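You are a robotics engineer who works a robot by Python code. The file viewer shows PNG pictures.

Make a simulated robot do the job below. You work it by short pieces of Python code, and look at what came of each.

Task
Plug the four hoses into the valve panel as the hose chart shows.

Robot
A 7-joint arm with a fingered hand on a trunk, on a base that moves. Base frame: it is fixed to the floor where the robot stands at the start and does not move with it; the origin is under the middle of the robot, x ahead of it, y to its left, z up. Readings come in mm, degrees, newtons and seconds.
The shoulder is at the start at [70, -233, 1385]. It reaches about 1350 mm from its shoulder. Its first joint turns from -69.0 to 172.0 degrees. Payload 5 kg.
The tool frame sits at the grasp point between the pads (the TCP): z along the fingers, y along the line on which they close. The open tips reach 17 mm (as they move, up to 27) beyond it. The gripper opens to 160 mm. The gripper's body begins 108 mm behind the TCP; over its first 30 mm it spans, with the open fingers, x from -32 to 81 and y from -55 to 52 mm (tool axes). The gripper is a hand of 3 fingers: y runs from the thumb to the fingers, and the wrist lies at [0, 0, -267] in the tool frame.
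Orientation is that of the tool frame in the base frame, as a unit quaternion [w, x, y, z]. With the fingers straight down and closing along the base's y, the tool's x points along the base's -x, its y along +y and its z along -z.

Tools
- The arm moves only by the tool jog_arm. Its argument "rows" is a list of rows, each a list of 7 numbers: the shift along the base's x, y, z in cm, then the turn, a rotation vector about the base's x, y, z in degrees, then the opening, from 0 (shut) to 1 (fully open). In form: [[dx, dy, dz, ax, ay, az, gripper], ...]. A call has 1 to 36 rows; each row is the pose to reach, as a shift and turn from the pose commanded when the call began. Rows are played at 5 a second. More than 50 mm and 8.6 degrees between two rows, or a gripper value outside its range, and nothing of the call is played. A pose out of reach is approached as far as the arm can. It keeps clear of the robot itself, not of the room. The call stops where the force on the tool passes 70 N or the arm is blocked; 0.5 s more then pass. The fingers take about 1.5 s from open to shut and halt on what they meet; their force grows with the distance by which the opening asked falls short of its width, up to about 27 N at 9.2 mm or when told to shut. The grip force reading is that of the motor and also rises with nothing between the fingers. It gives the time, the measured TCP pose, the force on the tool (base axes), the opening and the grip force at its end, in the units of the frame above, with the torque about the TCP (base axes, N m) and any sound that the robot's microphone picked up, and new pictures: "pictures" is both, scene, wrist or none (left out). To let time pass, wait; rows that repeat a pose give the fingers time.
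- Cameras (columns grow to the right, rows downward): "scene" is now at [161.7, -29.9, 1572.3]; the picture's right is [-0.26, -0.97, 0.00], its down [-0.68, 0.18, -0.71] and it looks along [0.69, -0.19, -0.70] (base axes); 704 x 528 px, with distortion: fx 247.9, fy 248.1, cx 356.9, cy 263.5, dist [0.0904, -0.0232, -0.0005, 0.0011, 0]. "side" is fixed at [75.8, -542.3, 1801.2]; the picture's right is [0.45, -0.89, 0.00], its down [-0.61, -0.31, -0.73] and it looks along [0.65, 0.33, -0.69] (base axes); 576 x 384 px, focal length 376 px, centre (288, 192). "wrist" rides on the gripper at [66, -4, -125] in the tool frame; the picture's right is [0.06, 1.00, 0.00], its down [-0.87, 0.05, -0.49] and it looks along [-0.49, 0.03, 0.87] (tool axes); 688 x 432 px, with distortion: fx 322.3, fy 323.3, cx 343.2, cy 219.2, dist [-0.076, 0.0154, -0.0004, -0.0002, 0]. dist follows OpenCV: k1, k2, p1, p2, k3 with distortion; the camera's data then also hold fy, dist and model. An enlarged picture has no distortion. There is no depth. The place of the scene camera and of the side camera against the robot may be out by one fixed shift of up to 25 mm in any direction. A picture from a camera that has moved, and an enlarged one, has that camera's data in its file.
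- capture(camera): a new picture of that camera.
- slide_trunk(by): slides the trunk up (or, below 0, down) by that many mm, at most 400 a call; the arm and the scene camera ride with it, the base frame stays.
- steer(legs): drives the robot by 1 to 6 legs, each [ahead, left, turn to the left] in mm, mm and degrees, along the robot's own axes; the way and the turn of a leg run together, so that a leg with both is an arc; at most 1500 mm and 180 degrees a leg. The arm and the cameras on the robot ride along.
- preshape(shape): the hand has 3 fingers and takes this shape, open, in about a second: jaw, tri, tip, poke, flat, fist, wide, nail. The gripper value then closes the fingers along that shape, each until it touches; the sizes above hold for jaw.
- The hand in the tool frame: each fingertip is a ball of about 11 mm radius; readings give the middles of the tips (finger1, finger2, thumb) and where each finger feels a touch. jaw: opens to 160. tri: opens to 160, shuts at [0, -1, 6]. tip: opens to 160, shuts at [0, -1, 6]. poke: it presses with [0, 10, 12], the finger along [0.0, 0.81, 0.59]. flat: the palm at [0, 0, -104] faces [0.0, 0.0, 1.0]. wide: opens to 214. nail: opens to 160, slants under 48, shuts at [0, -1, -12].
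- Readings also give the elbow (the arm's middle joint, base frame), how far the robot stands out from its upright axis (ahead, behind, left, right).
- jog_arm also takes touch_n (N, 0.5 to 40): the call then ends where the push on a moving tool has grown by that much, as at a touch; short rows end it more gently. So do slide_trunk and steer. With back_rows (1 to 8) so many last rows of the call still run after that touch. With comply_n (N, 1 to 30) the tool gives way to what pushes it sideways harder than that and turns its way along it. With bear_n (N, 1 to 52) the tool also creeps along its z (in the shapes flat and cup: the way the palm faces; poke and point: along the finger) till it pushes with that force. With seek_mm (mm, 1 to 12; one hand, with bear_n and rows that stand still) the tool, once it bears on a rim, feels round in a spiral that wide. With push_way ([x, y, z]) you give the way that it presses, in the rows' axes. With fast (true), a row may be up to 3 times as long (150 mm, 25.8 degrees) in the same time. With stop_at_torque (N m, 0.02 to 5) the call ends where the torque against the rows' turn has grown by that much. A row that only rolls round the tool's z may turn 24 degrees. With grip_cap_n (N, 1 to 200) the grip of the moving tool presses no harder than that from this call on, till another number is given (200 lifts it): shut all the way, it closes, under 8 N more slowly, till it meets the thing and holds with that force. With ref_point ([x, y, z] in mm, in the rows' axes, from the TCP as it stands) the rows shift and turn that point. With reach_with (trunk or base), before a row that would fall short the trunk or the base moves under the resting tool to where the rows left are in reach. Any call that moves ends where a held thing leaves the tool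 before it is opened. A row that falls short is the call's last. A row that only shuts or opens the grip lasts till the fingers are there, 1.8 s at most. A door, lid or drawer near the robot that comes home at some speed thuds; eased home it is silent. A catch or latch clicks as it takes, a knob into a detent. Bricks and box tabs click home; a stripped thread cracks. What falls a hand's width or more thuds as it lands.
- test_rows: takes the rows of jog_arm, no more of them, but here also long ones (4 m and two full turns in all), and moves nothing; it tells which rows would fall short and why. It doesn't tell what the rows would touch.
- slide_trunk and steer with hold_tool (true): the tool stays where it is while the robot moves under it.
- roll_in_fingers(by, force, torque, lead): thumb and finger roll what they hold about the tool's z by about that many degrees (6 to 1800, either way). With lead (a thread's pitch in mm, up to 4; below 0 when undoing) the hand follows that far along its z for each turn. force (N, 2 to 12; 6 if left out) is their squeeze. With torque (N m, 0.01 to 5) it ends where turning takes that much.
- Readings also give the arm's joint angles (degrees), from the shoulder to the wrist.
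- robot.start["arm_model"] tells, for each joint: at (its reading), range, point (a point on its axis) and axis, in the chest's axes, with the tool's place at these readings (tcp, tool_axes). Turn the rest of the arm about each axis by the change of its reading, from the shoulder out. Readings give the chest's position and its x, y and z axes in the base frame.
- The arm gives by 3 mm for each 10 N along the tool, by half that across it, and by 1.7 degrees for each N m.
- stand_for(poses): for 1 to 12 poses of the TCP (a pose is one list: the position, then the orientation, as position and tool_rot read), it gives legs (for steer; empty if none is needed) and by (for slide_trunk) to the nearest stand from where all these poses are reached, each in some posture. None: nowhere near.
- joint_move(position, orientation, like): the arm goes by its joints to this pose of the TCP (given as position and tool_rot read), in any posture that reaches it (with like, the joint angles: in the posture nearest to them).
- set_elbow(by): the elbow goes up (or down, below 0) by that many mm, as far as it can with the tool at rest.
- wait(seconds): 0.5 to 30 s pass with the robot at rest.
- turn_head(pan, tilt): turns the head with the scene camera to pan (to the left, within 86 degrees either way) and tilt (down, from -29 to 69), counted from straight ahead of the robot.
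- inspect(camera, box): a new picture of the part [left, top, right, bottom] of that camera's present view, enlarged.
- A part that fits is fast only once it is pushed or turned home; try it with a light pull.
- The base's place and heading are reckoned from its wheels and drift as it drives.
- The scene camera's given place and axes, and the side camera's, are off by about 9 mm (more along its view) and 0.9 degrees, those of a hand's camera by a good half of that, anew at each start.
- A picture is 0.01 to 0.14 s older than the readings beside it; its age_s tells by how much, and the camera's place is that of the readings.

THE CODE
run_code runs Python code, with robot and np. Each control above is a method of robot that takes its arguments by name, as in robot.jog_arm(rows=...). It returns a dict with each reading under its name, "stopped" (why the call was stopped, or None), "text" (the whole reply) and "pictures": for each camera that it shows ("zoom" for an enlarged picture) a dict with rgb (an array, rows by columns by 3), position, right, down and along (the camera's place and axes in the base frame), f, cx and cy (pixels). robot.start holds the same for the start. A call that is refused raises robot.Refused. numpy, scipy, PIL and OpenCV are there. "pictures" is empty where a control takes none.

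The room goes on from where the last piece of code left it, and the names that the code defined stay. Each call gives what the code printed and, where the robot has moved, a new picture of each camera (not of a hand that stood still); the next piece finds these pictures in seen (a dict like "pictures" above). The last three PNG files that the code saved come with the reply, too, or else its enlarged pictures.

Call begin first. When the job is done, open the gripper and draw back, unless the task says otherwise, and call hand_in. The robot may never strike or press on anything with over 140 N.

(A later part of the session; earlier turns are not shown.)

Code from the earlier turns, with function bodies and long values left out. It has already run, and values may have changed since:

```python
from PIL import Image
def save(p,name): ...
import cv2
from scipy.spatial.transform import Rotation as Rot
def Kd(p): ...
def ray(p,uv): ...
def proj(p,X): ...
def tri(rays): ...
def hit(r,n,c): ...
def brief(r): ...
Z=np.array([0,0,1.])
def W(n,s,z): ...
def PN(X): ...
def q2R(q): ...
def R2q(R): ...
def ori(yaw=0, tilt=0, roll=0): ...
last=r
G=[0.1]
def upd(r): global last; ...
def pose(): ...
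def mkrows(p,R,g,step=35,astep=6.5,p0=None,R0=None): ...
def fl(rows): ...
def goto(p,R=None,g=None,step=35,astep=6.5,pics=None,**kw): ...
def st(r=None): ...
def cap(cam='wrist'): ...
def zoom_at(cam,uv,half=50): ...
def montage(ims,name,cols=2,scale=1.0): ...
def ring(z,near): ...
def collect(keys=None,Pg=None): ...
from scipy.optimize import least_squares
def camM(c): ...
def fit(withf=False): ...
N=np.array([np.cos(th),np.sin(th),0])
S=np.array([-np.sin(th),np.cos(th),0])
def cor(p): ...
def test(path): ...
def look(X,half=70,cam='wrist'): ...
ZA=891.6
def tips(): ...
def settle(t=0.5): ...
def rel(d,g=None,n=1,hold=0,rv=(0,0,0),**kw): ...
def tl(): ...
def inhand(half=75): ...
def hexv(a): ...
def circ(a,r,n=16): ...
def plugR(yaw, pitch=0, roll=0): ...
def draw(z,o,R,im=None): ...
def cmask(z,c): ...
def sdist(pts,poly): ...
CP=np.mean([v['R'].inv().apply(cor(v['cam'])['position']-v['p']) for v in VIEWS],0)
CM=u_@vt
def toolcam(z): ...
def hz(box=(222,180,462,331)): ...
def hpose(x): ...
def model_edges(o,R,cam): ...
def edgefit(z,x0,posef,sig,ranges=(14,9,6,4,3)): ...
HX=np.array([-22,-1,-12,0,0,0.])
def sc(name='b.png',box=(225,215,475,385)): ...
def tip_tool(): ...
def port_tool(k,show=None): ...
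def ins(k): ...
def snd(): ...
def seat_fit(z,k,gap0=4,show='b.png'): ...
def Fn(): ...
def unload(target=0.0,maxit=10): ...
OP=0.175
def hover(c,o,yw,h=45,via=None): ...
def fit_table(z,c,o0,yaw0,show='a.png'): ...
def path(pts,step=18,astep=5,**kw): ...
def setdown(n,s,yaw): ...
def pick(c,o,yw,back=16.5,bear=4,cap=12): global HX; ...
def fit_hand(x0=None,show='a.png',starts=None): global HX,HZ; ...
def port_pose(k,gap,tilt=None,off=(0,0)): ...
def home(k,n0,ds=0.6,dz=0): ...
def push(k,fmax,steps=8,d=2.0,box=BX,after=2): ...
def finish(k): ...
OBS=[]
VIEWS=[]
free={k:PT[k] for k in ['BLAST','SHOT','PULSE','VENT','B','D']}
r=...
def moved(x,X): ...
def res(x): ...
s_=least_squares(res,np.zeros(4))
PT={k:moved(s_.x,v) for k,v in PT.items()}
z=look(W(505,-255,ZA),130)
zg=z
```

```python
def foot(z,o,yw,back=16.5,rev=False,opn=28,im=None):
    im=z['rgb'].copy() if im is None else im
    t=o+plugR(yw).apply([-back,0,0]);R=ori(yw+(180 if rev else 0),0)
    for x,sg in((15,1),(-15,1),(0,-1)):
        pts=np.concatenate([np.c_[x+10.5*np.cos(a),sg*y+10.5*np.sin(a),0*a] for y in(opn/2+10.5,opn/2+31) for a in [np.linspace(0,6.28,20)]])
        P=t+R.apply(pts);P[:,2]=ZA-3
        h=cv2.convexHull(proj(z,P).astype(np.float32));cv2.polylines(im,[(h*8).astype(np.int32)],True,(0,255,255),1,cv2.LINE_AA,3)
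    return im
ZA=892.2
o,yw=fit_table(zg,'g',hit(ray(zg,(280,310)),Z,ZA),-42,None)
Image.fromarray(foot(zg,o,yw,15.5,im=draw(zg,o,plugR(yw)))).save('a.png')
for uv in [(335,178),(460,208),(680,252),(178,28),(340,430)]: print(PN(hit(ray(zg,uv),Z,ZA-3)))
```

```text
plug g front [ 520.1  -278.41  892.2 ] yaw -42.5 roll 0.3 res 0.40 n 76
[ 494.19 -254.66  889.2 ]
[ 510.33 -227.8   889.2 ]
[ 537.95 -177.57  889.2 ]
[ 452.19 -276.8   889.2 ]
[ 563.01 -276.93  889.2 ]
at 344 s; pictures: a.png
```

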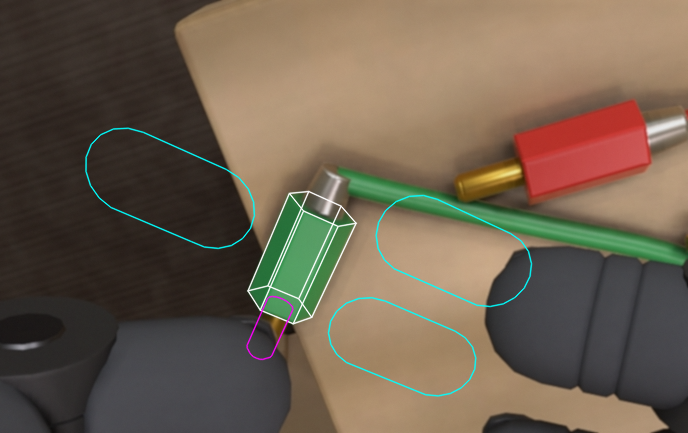

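```python
def pick(c,o,yw,back=16.5,bear=4,cap=12,dyaw=0,op=0.175,side=0):
    global HX
    tgt=o+plugR(yw).apply([-back,side,0]);Rh=ori(yw+dyaw,0)
    goto(np.r_[tgt[:2],max(pose()[0][2],925)],Rh,g=op,step=15)
    goto(np.r_[tgt[:2],904],Rh,g=op,step=15);settle()
    p,R=pose();z=hz((202,130,482,306));zw=dict(z);zw['position']=p+R.apply(CP);zw['right'],zw['down'],zw['along']=R.apply(CM)
    o2,y2=fit_table(zw,c,o,yw,None);im0=draw(zw,o2,plugR(y2))
    print('close fit shift',PN(o2-o),y2-yw)
    if np.linalg.norm(o2-o)<4: tgt=o2+plugR(yw).apply([-back,side,0])
    else: montage([im0],'a.png');print('shift large');return False
    d=PN(np.r_[tgt[:2]-p[:2],0]);rel((d[0],d[1],-8),n=2,touch_n=3)
    rel((0,0,-20),n=10,touch_n=2);st();tl();im1=hz((202,130,482,306))['rgb']
    if last['position'][2]>883: 
        print('stopped high');montage([im0,im1],'a.png');return False
    rel((0,0,0),hold=2,bear_n=bear)
    rel((0,0,0),g=0,hold=3,bear_n=bear,grip_cap_n=5);settle();st();tl()
    rel((0,0,10),n=2);settle(1);tl()
    rel((0,0,0),hold=3,grip_cap_n=cap);settle(1.5);st();tl();snd()
    fit_hand(x0=[-back-1,0,-13.5,0,-2,3],show=None);montage([im0,im1,HZ['rgb'],draw(HZ,*hpose(HX))],'a.png');return True
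pick('g',o,yw,back=16,dyaw=-4,op=0.16,side=1,bear=3)
```

```text
plug g front [ 520.4  -279.22  892.2 ] yaw -42.1 roll 1.8 res 0.34 n 104
close fit shift [ 0.3  -0.81  0.  ] 0.3614122320464759
STOP stopped in row 10: the force on the tool changed by as much as was asked; the commanded pose now lies on the row's line, as far along as the tool got
t 351.5 nsz [ 507.1 -267.8  879.2] F(nsz) [-0.79  0.92  0.  ] T [0.02, 0.0, 0.0] w 24.7 gf 0.1 q [84.8, 86.7, -124.1, 108.1, -52.2, -11.9, 80.1] elb [101.9, -525.1, 1505.3] stopped in row 10: the force on the tool changed by as much as was asked; the commanded pose now lies on the row's line, as far along as the tool got
['fingertips: [[15.4, 22.6, -10.9], [-15.4, 22.6, -11.1], [0.3, -24.4, -13.3]]']
t 354.4 nsz [ 505.99 -266.14  878.7 ] F(nsz) [-0.46 -0.51  2.65] T [-0.01, 0.03, -0.01] w 12.8 gf 5.1 q [84.6, 86.6, -124.1, 108.0, -52.1, -11.9, 80.2] elb [102.9, -522.8, 1507.3] None
['fingertips: [[14.0, 13.4, -12.0], [-14.6, 16.3, -12.0], [0.5, -20.1, -12.6]]', 'touch: [[13.8, 7.2, -8.2], [-11.4, 11.1, -7.5], [2.5, -12.9, -7.5]]']
['fingertips: [[14.0, 13.4, -12.0], [-14.6, 16.3, -12.0], [0.5, -20.1, -12.6]]', 'touch: [[12.8, 4.6, -9.4], [-11.0, 10.2, -10.5], [1.9, -10.9, -9.1]]']
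t 358.7 nsz [ 508.15 -266.76  887.8 ] F(nsz) [-0.12  0.05 -0.34] T [0.01, 0.01, -0.01] w 10.6 gf 8.7 q [85.1, 87.2, -123.3, 108.7, -53.4, -12.0, 80.3] elb [96.3, -524.5, 1509.1] None
['fingertips: [[14.0, 13.4, -12.0], [-14.6, 16.3, -12.0], [1.1, -18.8, -12.8]]', 'touch: [[13.5, 4.3, -9.9], [-10.6, 10.1, -9.3], [1.8, -10.3, -9.4]]']
in hand [-16.83  -0.22 -13.91  -1.59 -20.63  14.4 ] res 0.48 n 40 tip [-31.8   -0.63  -8.28]
at 359 s; pictures: scene, wrist, side, a.png
```

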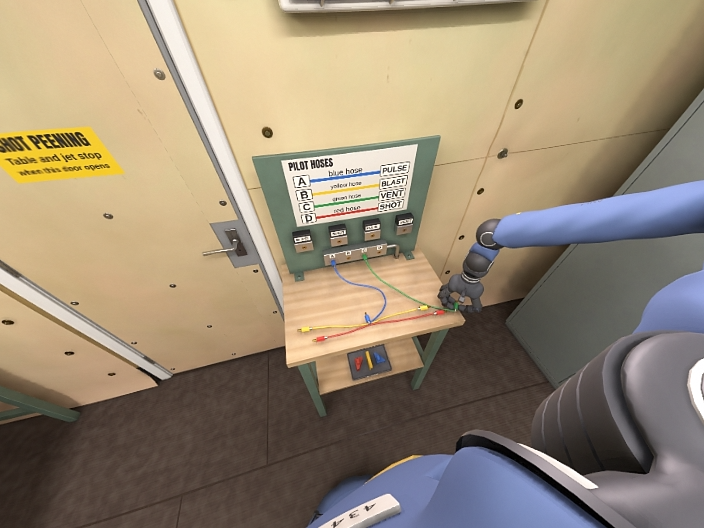

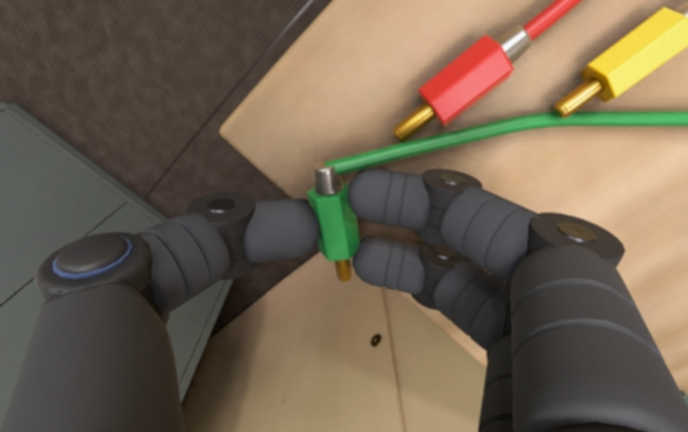

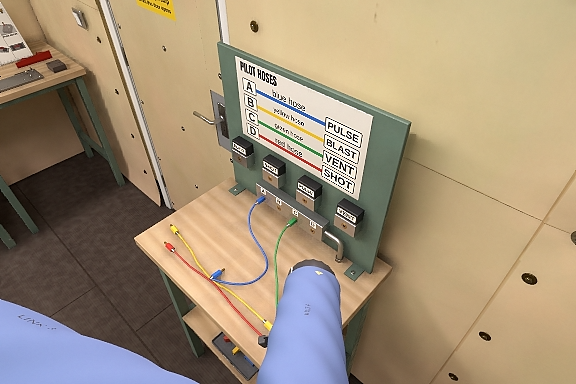

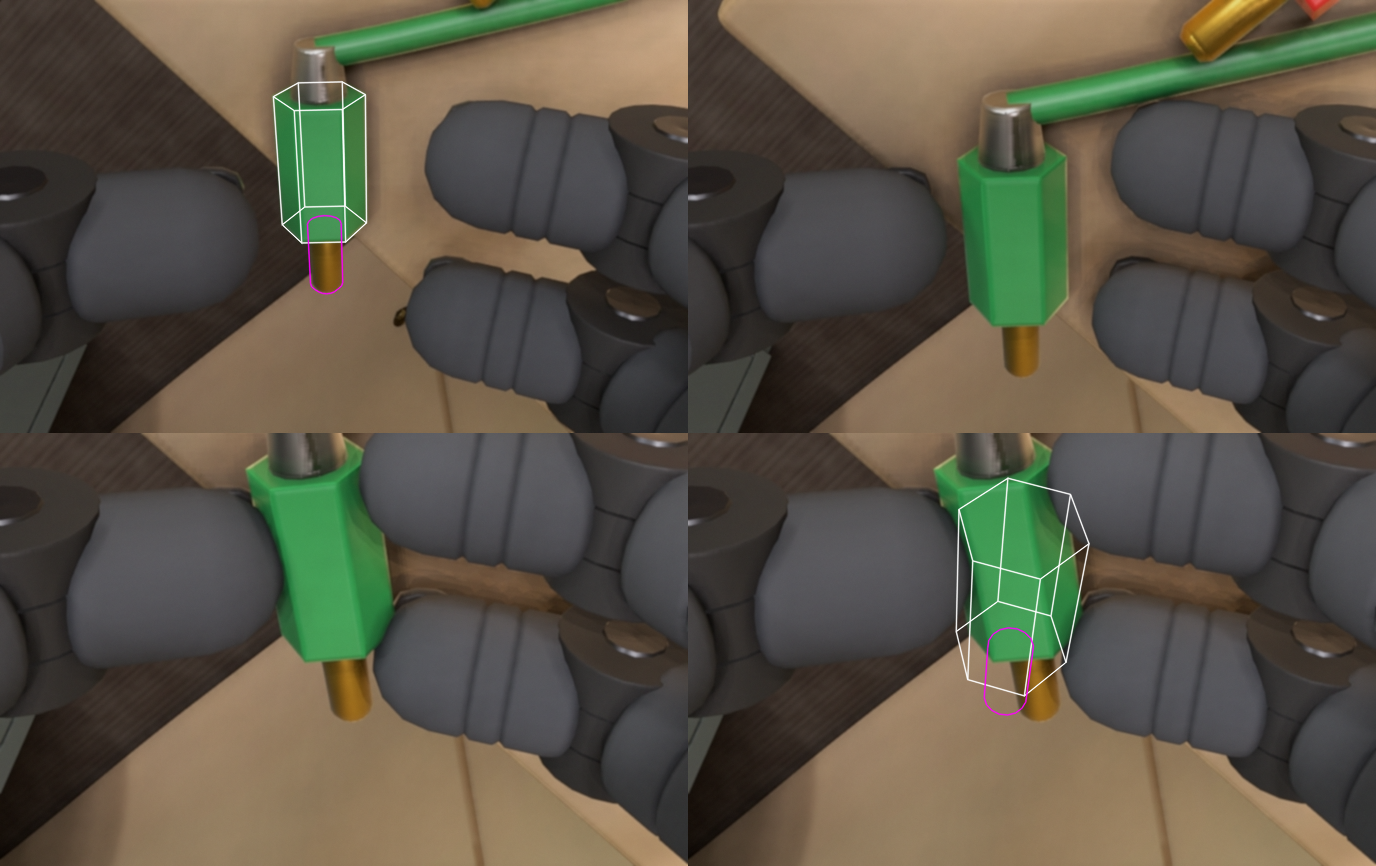

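```python
fit_hand(x0=[-14,2,-13.5,13,-2,0],show='c.png')
path([(W(530,-260,930),ori(-46,0)),(W(620,-225,945),ori(-40,0)),(W(685,-190,930),ori(-28,0)),(W(685,-190,895),ori(-28,0))],step=12);st();tl()
rel((0,0,-18),n=9,touch_n=1.5);st();tl()
rel((0,0,1),g=0.19,hold=3);snd();settle(1);za=hz((202,130,482,306))
rel((0,0,30),n=4);settle(1);st();zb=hz((202,110,482,286));montage([za['rgb'],zb['rgb']],'a.png')
SB=(270,215,480,372);sc('b.png',SB)
```

```text
in hand [-13.45   2.19 -14.2   11.64  -0.1    3.54] res 0.37 n 72 tip [-29.12   5.42 -14.18]
t 364.0 nsz [ 685.79 -190.09  893.4 ] F(nsz) [ 0.47 -0.18 -0.2 ] T [0.01, 0.01, -0.02] w 10.5 gf 8.1 q [82.0, 70.3, -114.4, 92.3, -58.1, -4.8, 65.6] elb [257.0, -481.6, 1486.9] None
['fingertips: [[14.0, 13.4, -12.0], [-14.6, 16.3, -12.0], [1.1, -18.8, -12.8]]', 'touch: [[12.9, 5.0, -8.9], [-11.6, 10.2, -9.7], [2.0, -9.8, -9.3]]']
STOP stopped in row 9: the force on the tool changed by as much as was asked; the commanded pose now lies on the row's line, as far along as the tool got
t 366.4 nsz [ 684.29 -190.32  878.9 ] F(nsz) [0.04 0.95 1.6 ] T [-0.01, 0.02, -0.02] w 10.1 gf 8.2 q [79.3, 69.5, -113.3, 90.9, -56.5, -5.1, 65.0] elb [260.4, -482.4, 1480.1] stopped in row 9: the force on the tool changed by as much as was asked; the commanded pose now lies on the row's line, as far along as the tool got
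['fingertips: [[15.6, 11.8, -12.4], [-15.4, 15.8, -12.0], [1.1, -18.8, -12.8]]', 'touch: [[13.8, 6.1, -9.0], [-9.7, 9.5, -8.8], [1.5, -9.4, -9.3]]']
t 370.9 nsz [ 685.4  -189.47  909.8 ] F(nsz) [ 0.03 -0.13  0.09] T [-0.02, 0.01, 0.01] w 30.4 gf 0.0 q [81.2, 71.0, -111.8, 93.0, -59.8, -5.2, 65.4] elb [251.8, -487.4, 1494.7] None
at 371 s; pictures: scene, wrist, side, c.png, a.png, b.png
```

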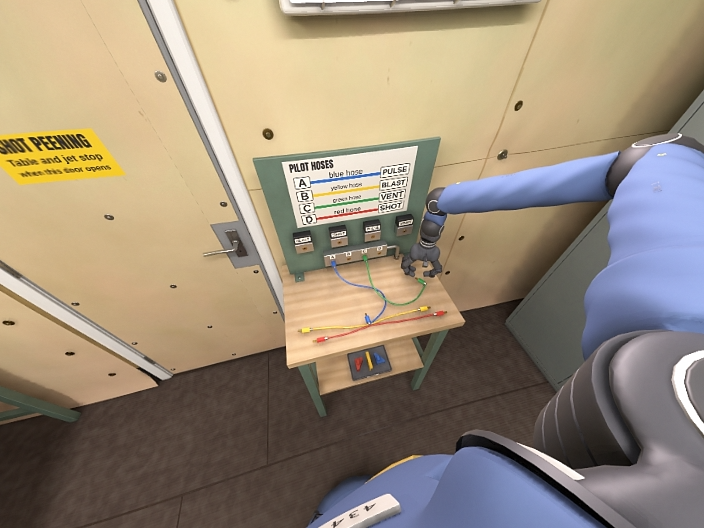

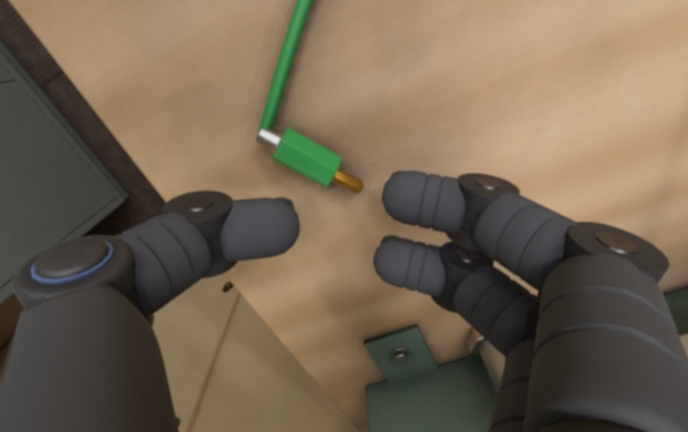

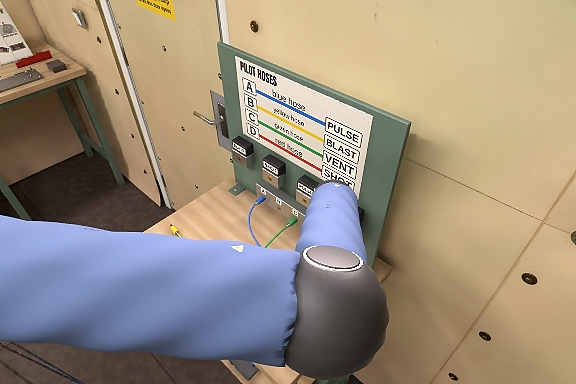

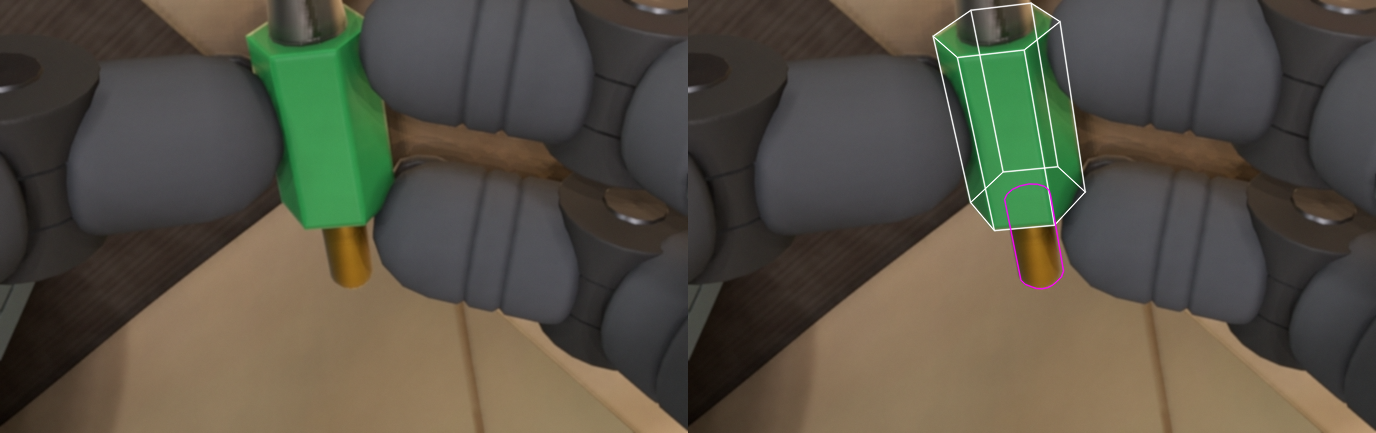

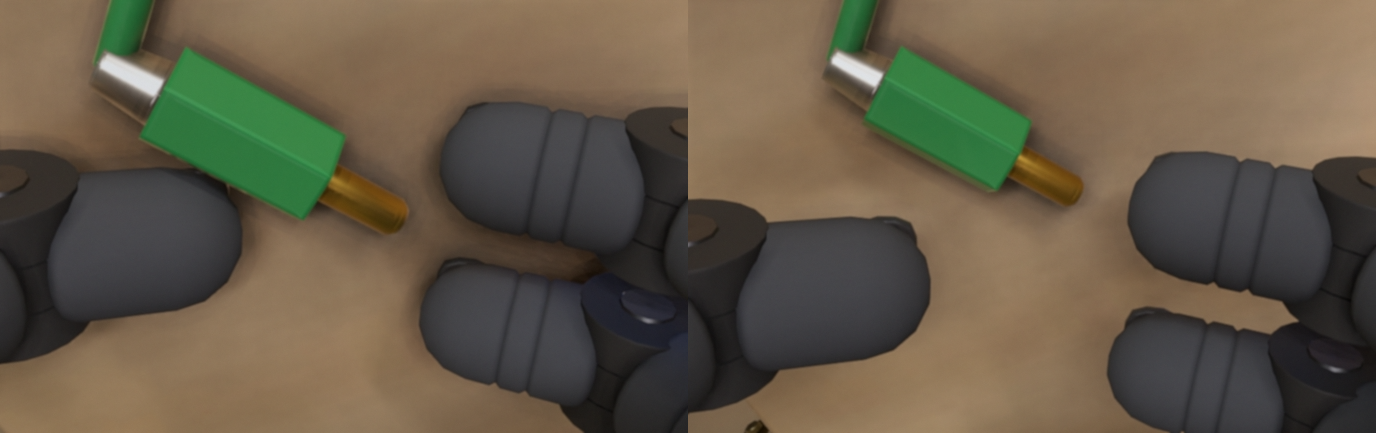

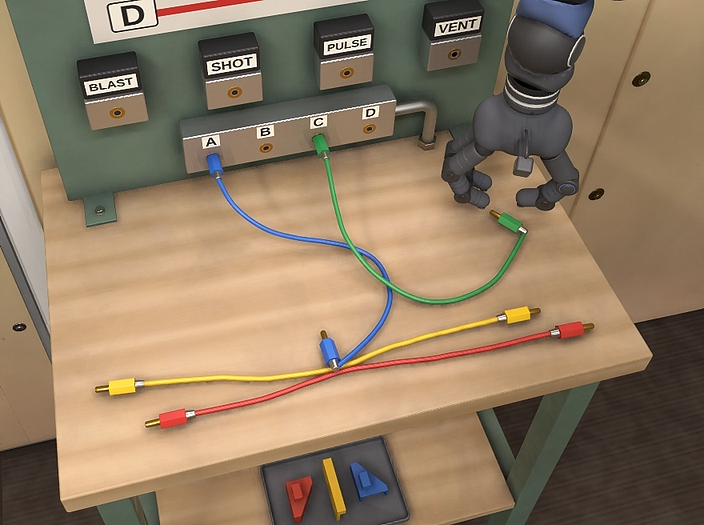

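```python
def wcam(z):
    p,R=pose();zw=dict(z);zw['position']=p+R.apply(CP);zw['right'],zw['down'],zw['along']=R.apply(CM);return zw
zw=wcam(zb)
o,yw=fit_table(zw,'g',hit(ray(zw,(325,160)),Z,ZA),30,None)
Image.fromarray(foot(zw,o,yw,14,im=draw(zw,o,plugR(yw)))).save('b.png')
pw=cor(cap());h0=PN(hit(ray(pw,(263,134)),Z,ZA));h1=PN(hit(ray(pw,(303,5)),Z,ZA-3));print(h0,h1,np.degrees(np.arctan2(*(h0-h1)[1::-1])))
pick('g',o,yw,back=14,op=0.16,bear=3,cap=8)
```

```text
plug g front [ 676.99 -187.8   892.2 ] yaw 34.5 roll 1.0 res 0.09 n 116
[ 646.47 -208.1   892.2 ] [ 609.58 -168.63  889.2 ] -46.93006448122933
plug g front [ 676.22 -186.13  892.2 ] yaw 35.1 roll -2.7 res 0.60 n 113
close fit shift [-0.77  1.67 -0.  ] 0.6221427620054243
STOP stopped in row 10: the force on the tool changed by as much as was asked; the commanded pose now lies on the row's line, as far along as the tool got
t 378.2 nsz [ 664.93 -194.29  878.9 ] F(nsz) [-0.34 -0.62  0.3 ] T [0.01, 0.02, 0.02] w 24.4 gf 0.1 q [80.9, 70.4, -117.0, 92.7, -54.5, -5.0, 3.3] elb [255.2, -485.5, 1495.7] stopped in row 10: the force on the tool changed by as much as was asked; the commanded pose now lies on the row's line, as far along as the tool got
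['fingertips: [[14.9, 23.2, -12.0], [-15.5, 23.4, -12.4], [-0.2, -25.3, -12.9]]', 'touch: [-, -, [0.9, -25.0, -0.5]]']
t 381.0 nsz [ 664.64 -193.65  877.3 ] F(nsz) [-0.78  1.    3.5 ] T [0.01, 0.03, 0.02] w 0.4 gf 4.9 q [80.7, 70.3, -116.9, 92.6, -54.5, -4.9, 3.3] elb [254.9, -482.7, 1492.9] None
['fingertips: [[14.8, 4.9, -11.6], [-14.5, 4.7, -12.1], [-0.3, -8.3, -14.4]]', 'touch: [[13.0, 2.9, -4.6], [-13.3, 3.5, -4.7], -]']
['fingertips: [[14.8, 4.9, -11.6], [-14.5, 4.7, -12.1], [-0.3, -8.3, -14.4]]']
t 385.3 nsz [ 664.74 -193.62  885.7 ] F(nsz) [0.   0.03 0.15] T [0.01, 0.0, -0.01] w 0.4 gf 8.0 q [81.3, 70.8, -116.5, 93.3, -55.4, -5.1, 3.5] elb [249.9, -486.4, 1497.0] None
['fingertips: [[14.8, 4.9, -11.6], [-14.5, 4.7, -12.1], [0.1, -7.5, -13.9]]']
Traceback (most recent call last):
  File "code54", line 20, in pick
    fit_hand(x0=[-back-1,0,-13.5,0,-2,3],show=None);montage([im0,im1,HZ['rgb'],draw(HZ,*hpose(HX))],'a.png');return True
    ~~~~~~~~^^^^^^^^^^^^^^^^^^^^^^^^^^^^^^^^^^^^^^^
  File "code43", line 7, in fit_hand
    x,r_,n=edgefit(z,x0+[dx,0,0,dyaw,0,dr],hpose,np.array([5,5,0.5,10,4,15]),ranges=(12,8,5,3))
           ~~~~~~~^^^^^^^^^^^^^^^^^^^^^^^^^^^^^^^^^^^^^^^^^^^^^^^^^^^^^^^^^^^^^^^^^^^^^^^^^^^^^
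  File "code19", line 53, in edgefit
    s_=least_squares(f,x,loss='soft_l1',f_scale=1.0);x=s_.x
  File "code19", line 52, in f
    o,R=posef(x);return np.r_[np.sum((proj(z,o+R.apply(P))-T)*Nn,1),(x-x0)/sig*2]
                                               ~~~~~~~^^^
ValueError: Expected input of shape (3,) or (P, 3), got (0,).
at 385 s; pictures: scene, wrist, side, b.png
```

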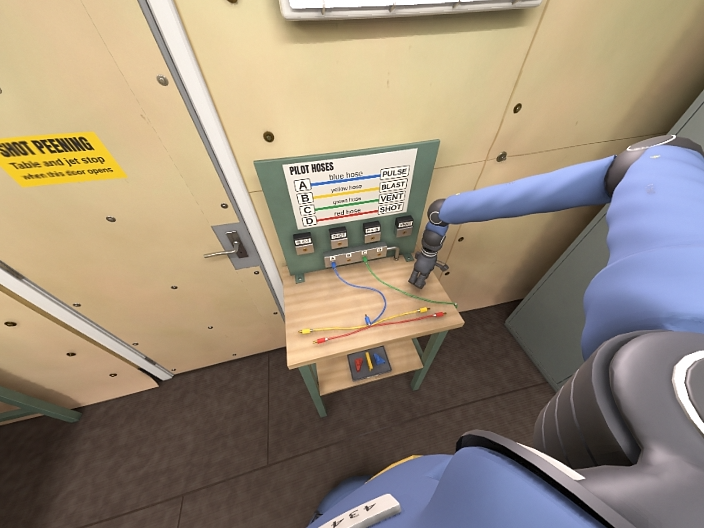

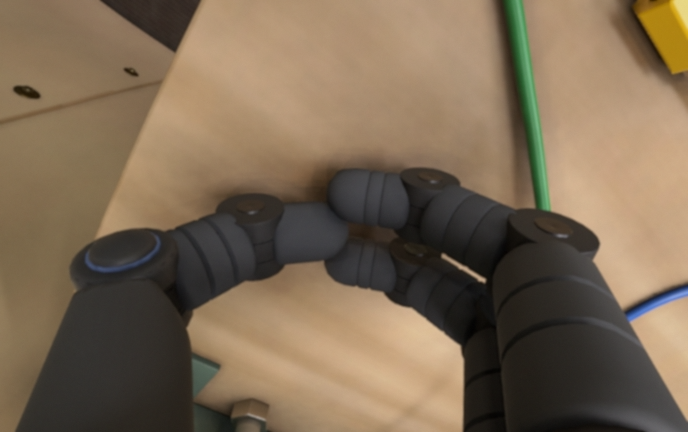

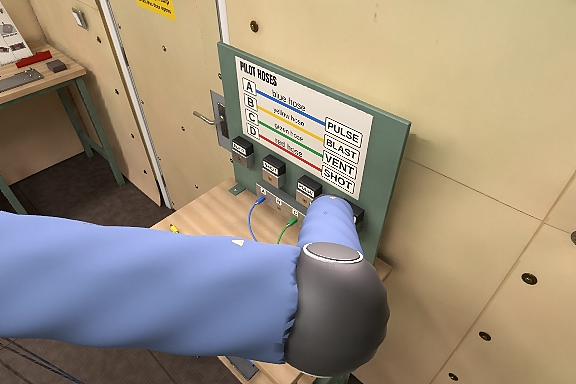

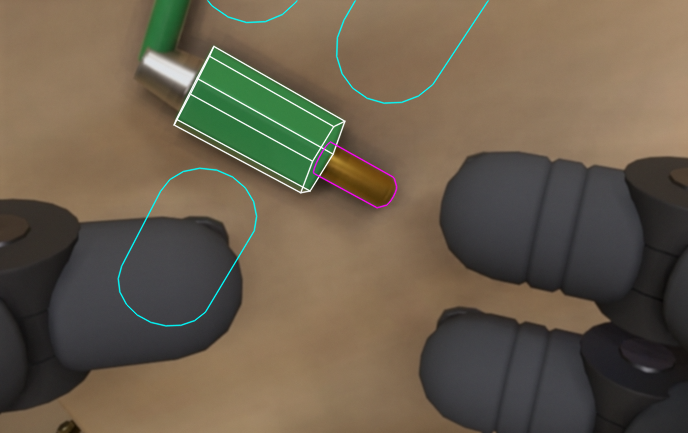

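```python
rel((0,0,0),g=OP,hold=1);rel((0,0,100),n=5)
goto(W(560,-330,1000),ori(90,0),step=25);settle();st()
z=look(W(540,-285,870),120);save(z,'a.png')
sc('b.png',(400,270,490,337))
```

```text
t 393.1 nsz [ 562.97 -331.92 1001.3 ] F(nsz) [ 0.21  0.23 -0.19] T [0.01, -0.01, -0.01] w 27.1 gf 0.0 q [87.0, 91.9, -110.0, 103.9, -67.7, -5.6, -62.7] elb [56.4, -527.8, 1531.3] None
at 393 s; pictures: scene, wrist, side, a.png, b.png
```

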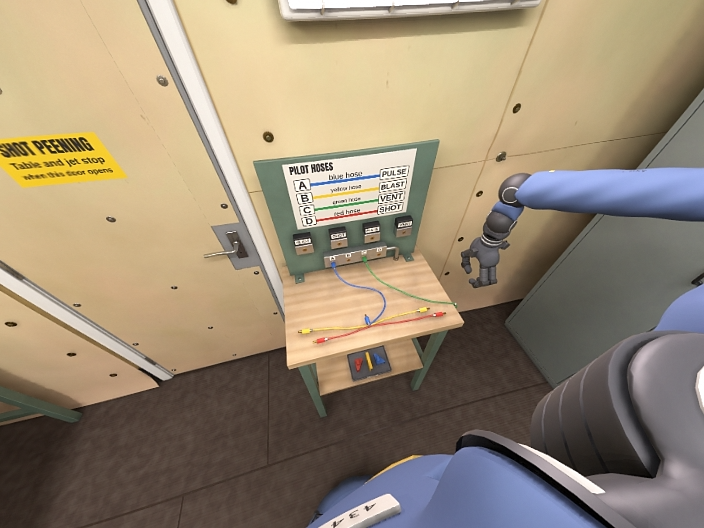

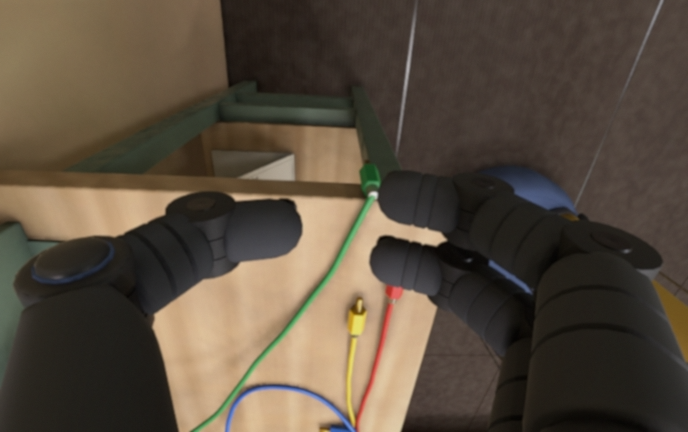

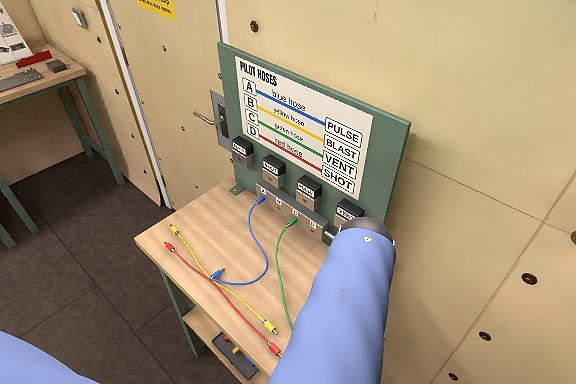

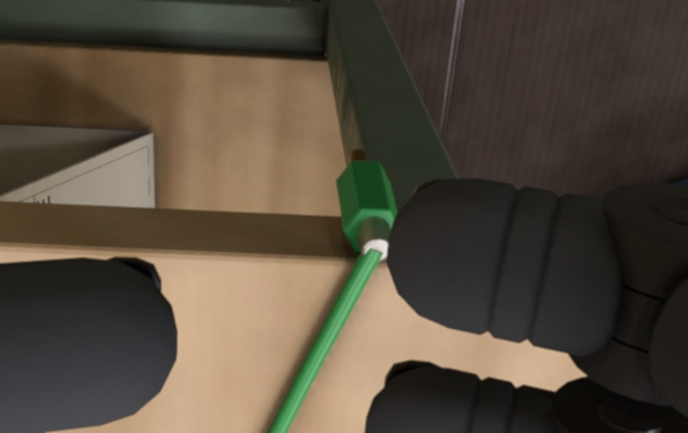

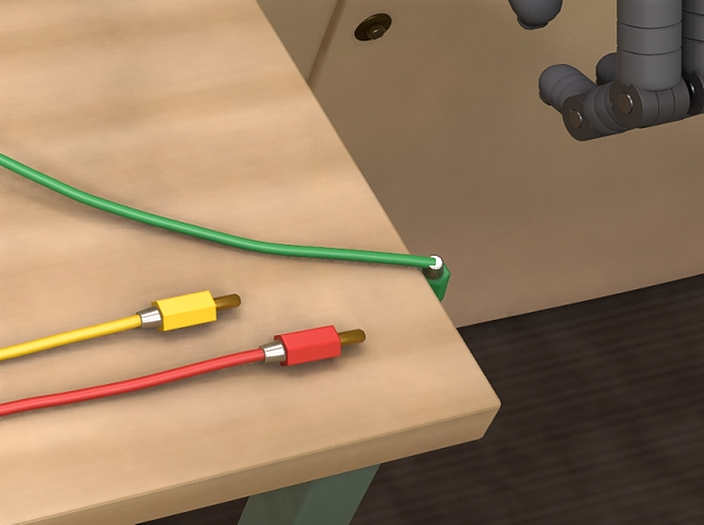

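```python
z1=z;z2=robot.inspect(camera='scene',box=[400,270,490,337])['pictures']['zoom']
goto(W(515,-370,930),ori(-90+180,20),step=20);settle();st()
z3=look(W(515,-288,868),80);save(z3,'a.png')
Rh=ori(-90,-82)
print(Rh.as_matrix().T@np.c_[N,S,Z])
ps=[[*map(float,W(515,-295,862)),*R2q(Rh)],[*map(float,W(515,-370,880)),*R2q(Rh)],[*map(float,W(780,-153,1046)),*R2q(ori(0,5))]]
print(robot.stand_for(poses=ps)['text'])
test([(W(515,-380,1000),ori(0,0)),(W(515,-380,1000),ori(-90,0)),(W(515,-360,880),Rh),(W(515,-295,862),Rh)])
```

```text
t 395.0 nsz [ 513.31 -370.25  929.7 ] F(nsz) [-0.21  0.18  0.29] T [-0.01, -0.01, -0.01] w 26.9 gf 0.1 q [80.1, 96.0, -115.9, 93.7, -49.7, 17.6, -76.2] elb [14.5, -526.7, 1532.9] None
[[ 0.    0.14  0.99]
 [ 1.   -0.   -0.  ]
 [ 0.    0.99 -0.14]]
legs: []
by: -400.0
would fall short: row 2, 3, 4 (row 2: joint 2, 7 at its end (1 is at the shoulder); short by 2.0 mm and 35.0 degrees; another posture of the arm reaches the last pose; with reach_with the robot looks for a place from which the rows are in reach)
fingertips at the last pose, as now bent (base frame): [[432.0, -443.0, 878.0], [430.0, -447.0, 848.0], [382.0, -433.0, 863.0]]
at 395 s; pictures: scene, wrist, side, a.png
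```

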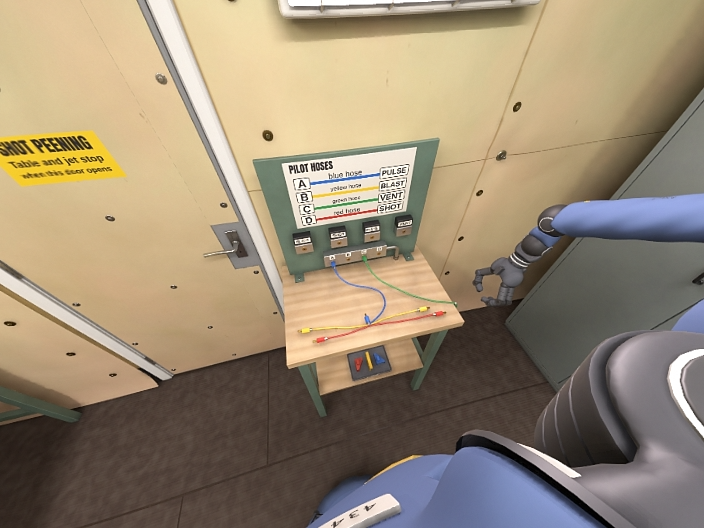

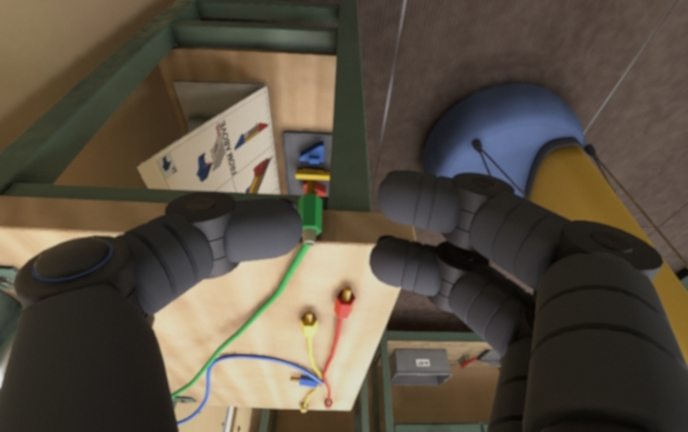

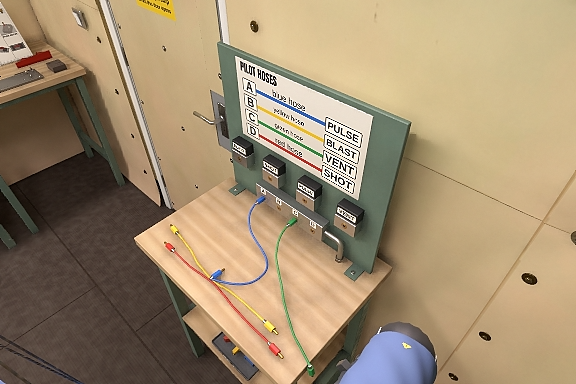

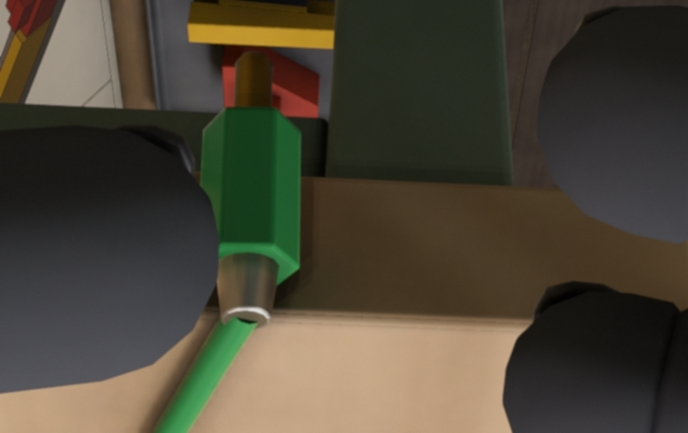

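```python
hinge,e=tri([ray(z1,(375,247)),ray(z3,(246,315))]);tipp,e2=tri([ray(z1,(358,152)),ray(z3,(254,55))]);print(PN(hinge),e,PN(tipp),e2)
AM=robot.start['arm_model'];AT=np.array(AM['at']);RG=np.array(AM['range']);AP=np.array(AM['point']);AA=np.array(AM['axis']);AA=AA/np.linalg.norm(AA,axis=1)[:,None]
def fk(q,cp=None,cR=None):
    cp=np.array(last['chest position']) if cp is None else cp;cR=np.array(last['chest axes']).T if cR is None else cR
    R=np.eye(3);t=np.zeros(3);pts=[]
    for i in range(7):
        pts.append(R@AP[i]+t)
        Ri=Rot.from_rotvec(AA[i]*np.radians(q[i]-AT[i])).as_matrix();t=R@(AP[i]-Ri@AP[i])+t;R=R@Ri
    p=R@np.array(AM['tcp'])+t;Rt=R@np.array(AM['tool_axes']).T
    return cp+cR@p,Rot.from_matrix(cR@Rt),[cp+cR@x for x in pts]
p,R,pts=fk(last['joint angles']);print(p,pose()[0],(R*pose()[1].inv()).magnitude()*57.3)
def ik(p,R,q0,cp=None,w=0.02):
    def f(q):
        a,b,_=fk(q,cp);return np.r_[a-p,(b*R.inv()).as_rotvec()*300,(q-q0)*w]
    s_=least_squares(f,np.clip(q0,RG[:,0]+1,RG[:,1]-1),bounds=(RG[:,0],RG[:,1]));return s_.x,np.linalg.norm(s_.fun[:6])
rng=np.random.default_rng(0)
for dz in (0,-200,-350):
    cp=np.array(last['chest position'])+[0,0,dz];print('dz',dz,cp)
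    for i in range(6):
        q0=np.array([80,90,-110,80,0,0,100.])+rng.normal(0,35,7)
        q,e=ik(W(515,-297,862),Rh,q0,cp)
        if e<3: print(q.round(0),'elbow',PN(fk(q,cp)[2][3]).round(0))
```

```text
[ 531.45 -284.29  887.08] [0.5, 0.5] [ 533.6  -295.06  834.46] [0.3, 0.3]
[ 384.42 -498.28  933.33] [ 389.2 -499.1  929.7] 0.2719277324936355
dz 0 [ -27.5  256.6 1542.3]
[ 12.  69. -66.  52. -10.  93. 115.] elbow [ 233. -440. 1317.]
[ 14.  69. -68.  52. -17.  93. 109.] elbow [ 240. -437. 1318.]
[ 22.  68. -77.  48. -37.  96.  89.] elbow [ 267. -423. 1315.]
[ 19.  69. -72.  50. -29.  94.  97.] elbow [ 254. -430. 1318.]
[  6.  67. -62.  51.  22.  93. 145.] elbow [ 213. -438. 1296.]
dz -200 [ -27.5  256.6 1342.3]
dz -350 [ -27.5  256.6 1192.3]
[  76.  102. -108.   88.  -29.   85.  120.] elbow [ 102. -524. 1197.]
[  75.  102. -107.   88.  -26.   85.  123.] elbow [ 101. -524. 1199.]
[  68.  103. -106.   89.   -3.   85.  141.] elbow [ 101. -524. 1212.]
[  68.  103. -106.   89.   -5.   85.  139.] elbow [ 101. -524. 1211.]
[  61.  102. -105.   88.   25.   85.  162.] elbow [ 115. -522. 1217.]
[  98.  100. -121.   83.  -66.   83.   91.] elbow [ 124. -520. 1160.]
at 395 s; pictures: none, as the robot has not moved
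```

```python
goto(W(530,-400,1020),ori(45,0),step=25);goto(W(530,-400,1020),ori(-30,0));goto(W(530,-400,1020),ori(-90,0));st()
upd(robot.slide_trunk(by=-200,hold_tool=True));st()
Rh=ori(-90,-76)
test([(W(532,-380,950),ori(-90,-40)),(W(532,-350,880),Rh),(W(532,-280,862),Rh)])
```

```text
t 402.3 nsz [ 529.73 -401.19 1019.  ] F(nsz) [-0.73 -0.   -0.9 ] T [0.02, 0.0, 0.0] w 26.9 gf 0.0 q [79.6, 98.3, -99.6, 103.0, -70.5, -3.5, 110.4] elb [-1.8, -527.1, 1532.1] None
t 409.6 nsz [ 529.81 -400.75 1019.3 ] F(nsz) [-0.92  0.67  0.7 ] T [0.0, 0.03, -0.01] w 26.9 gf 0.1 q [47.8, 104.8, -51.9, 107.7, -84.3, 7.9, 113.0] elb [-27.5, -515.5, 1425.9] None
every row is in reach
fingertips at the last pose, as now bent (base frame): [[453.0, -433.0, 880.0], [451.0, -440.0, 851.0], [404.0, -424.0, 866.0]]
at 410 s; pictures: scene, wrist, side
```

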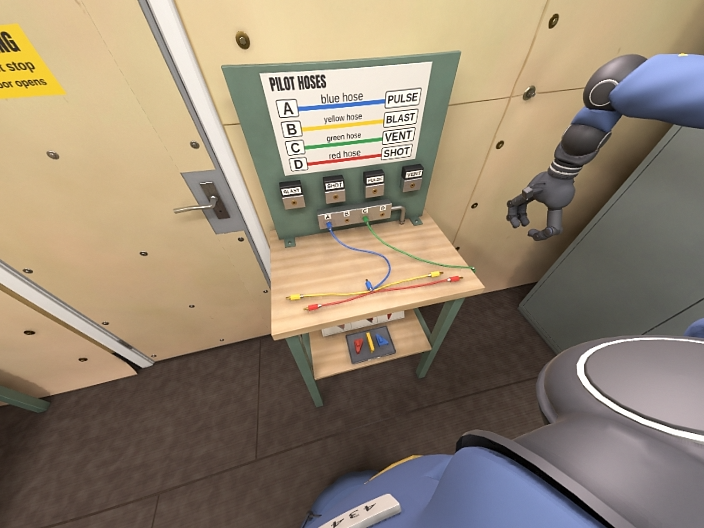

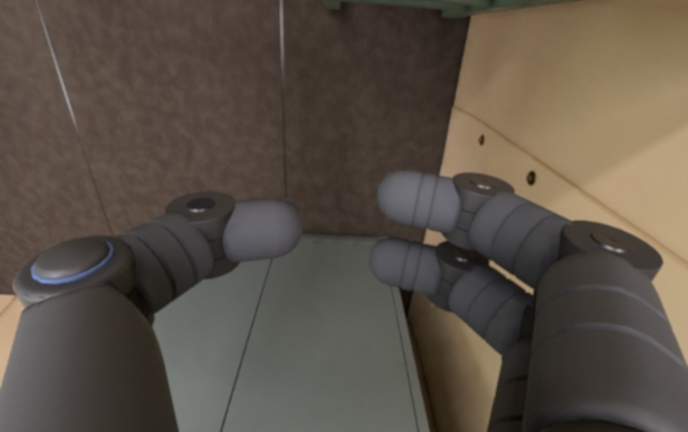

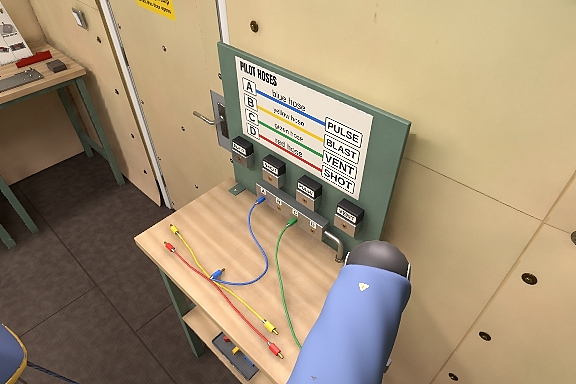

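```python
path([(W(532,-380,950),ori(-90,-40)),(W(532,-360,885),Rh),(W(532,-325,872),Rh)],step=18,astep=4.5);settle();st()
def fit_tool(x0,show='a.png',half=95,sig=(5,5,3,10,6,15)):
    c=toolcam(cap());o_,R_=hpose(x0);z=toolcam(zoom_at('wrist',proj(c,o_+R_.apply([-10,0,0])),half));best=None
    for dx in(0,3,-3):
      for dy in (0,2.5,-2.5):
        for dr in(0,15,-15):
            try: x,r_,n=edgefit(z,np.array(x0,float)+[dx,dy,0,0,0,dr],hpose,np.array(sig,float),ranges=(14,9,5,3))
            except Exception: continue
            s__=(r_+0.3)/n
            if best is None or s__<best[0]: best=(s__,x,r_,n)
    print('in tool',best[1],best[2:]);montage([z['rgb'],draw(z,*hpose(best[1]))],show);return best[1]
p,R=pose();a_=(tipp-hinge)/np.linalg.norm(tipp-hinge);of=R.inv().apply(hinge+38*a_-4*Z-p)-[0,0,4];at=R.inv().apply(a_);print(of,at)
X=fit_tool([*of,np.degrees(at[1]),-np.degrees(at[2]),0])
```

```text
t 414.9 nsz [ 536.08 -326.85  869.9 ] F(nsz) [ 0.03 -0.14 -0.37] T [0.04, -0.01, -0.04] w 26.9 gf 0.0 q [31.5, 84.0, -68.4, 63.4, -86.3, 85.8, 56.3] elb [104.9, -520.8, 1257.2] None
[-14.75  -3.24  35.74] [-1.    0.02  0.04]
in tool [-12.97  -2.69  30.14   1.32  -1.46  -0.66] (np.float64(0.13367745886307178), 45)
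at 415 s; pictures: scene, wrist, side, a.png
```

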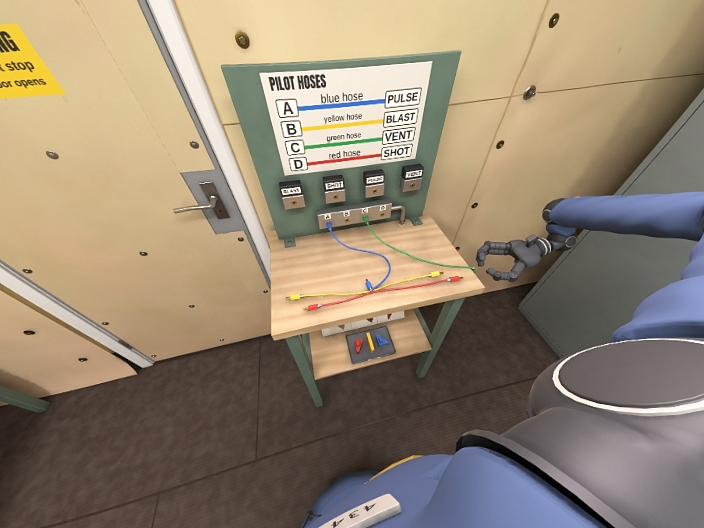

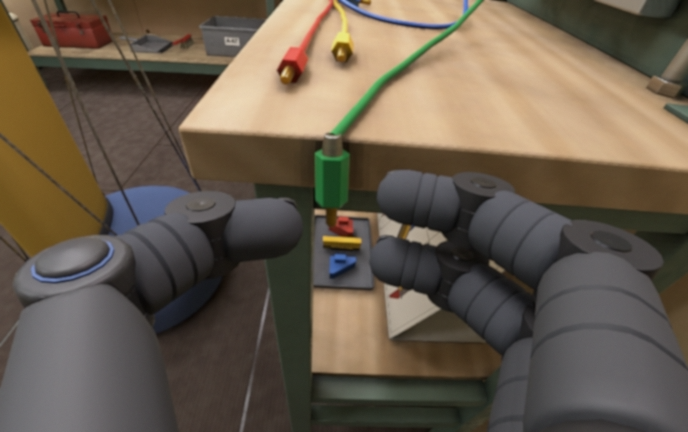

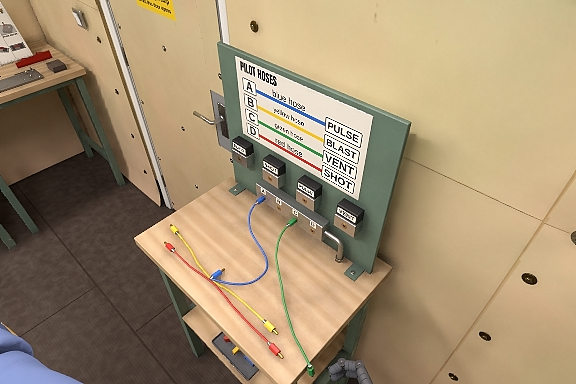

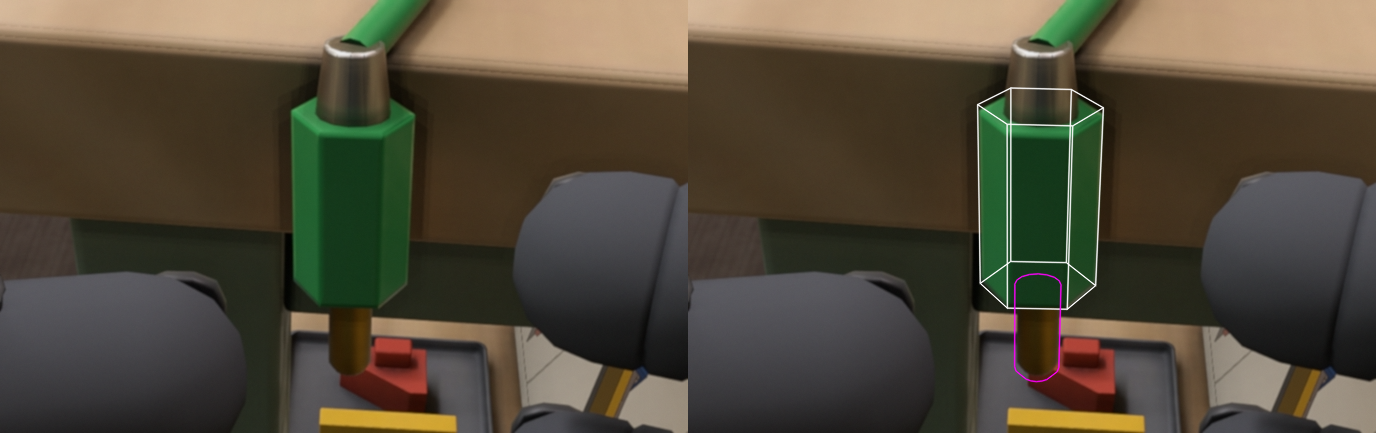

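```python
def relt(d,**kw):
    return rel(tuple(PN(pose()[1].apply(d))),**kw)
relt((3.5,-2.3,28),n=7,touch_n=2);settle();st()
X=fit_tool([-17,-0.4,3,1,-1,0],'b.png')
```

```text
t 417.7 nsz [ 532.08 -298.85  867.4 ] F(nsz) [ 0.25 -0.57  0.08] T [0.02, 0.0, -0.04] w 26.9 gf 0.0 q [-16.0, 79.2, -7.7, 68.6, -85.8, 73.1, 67.5] elb [48.1, -516.7, 1217.2] None
in tool [-18.08   2.09   3.23   2.65  -1.23   0.4 ] (np.float64(0.3589762554892947), 89)
at 418 s; pictures: scene, wrist, side, b.png
```

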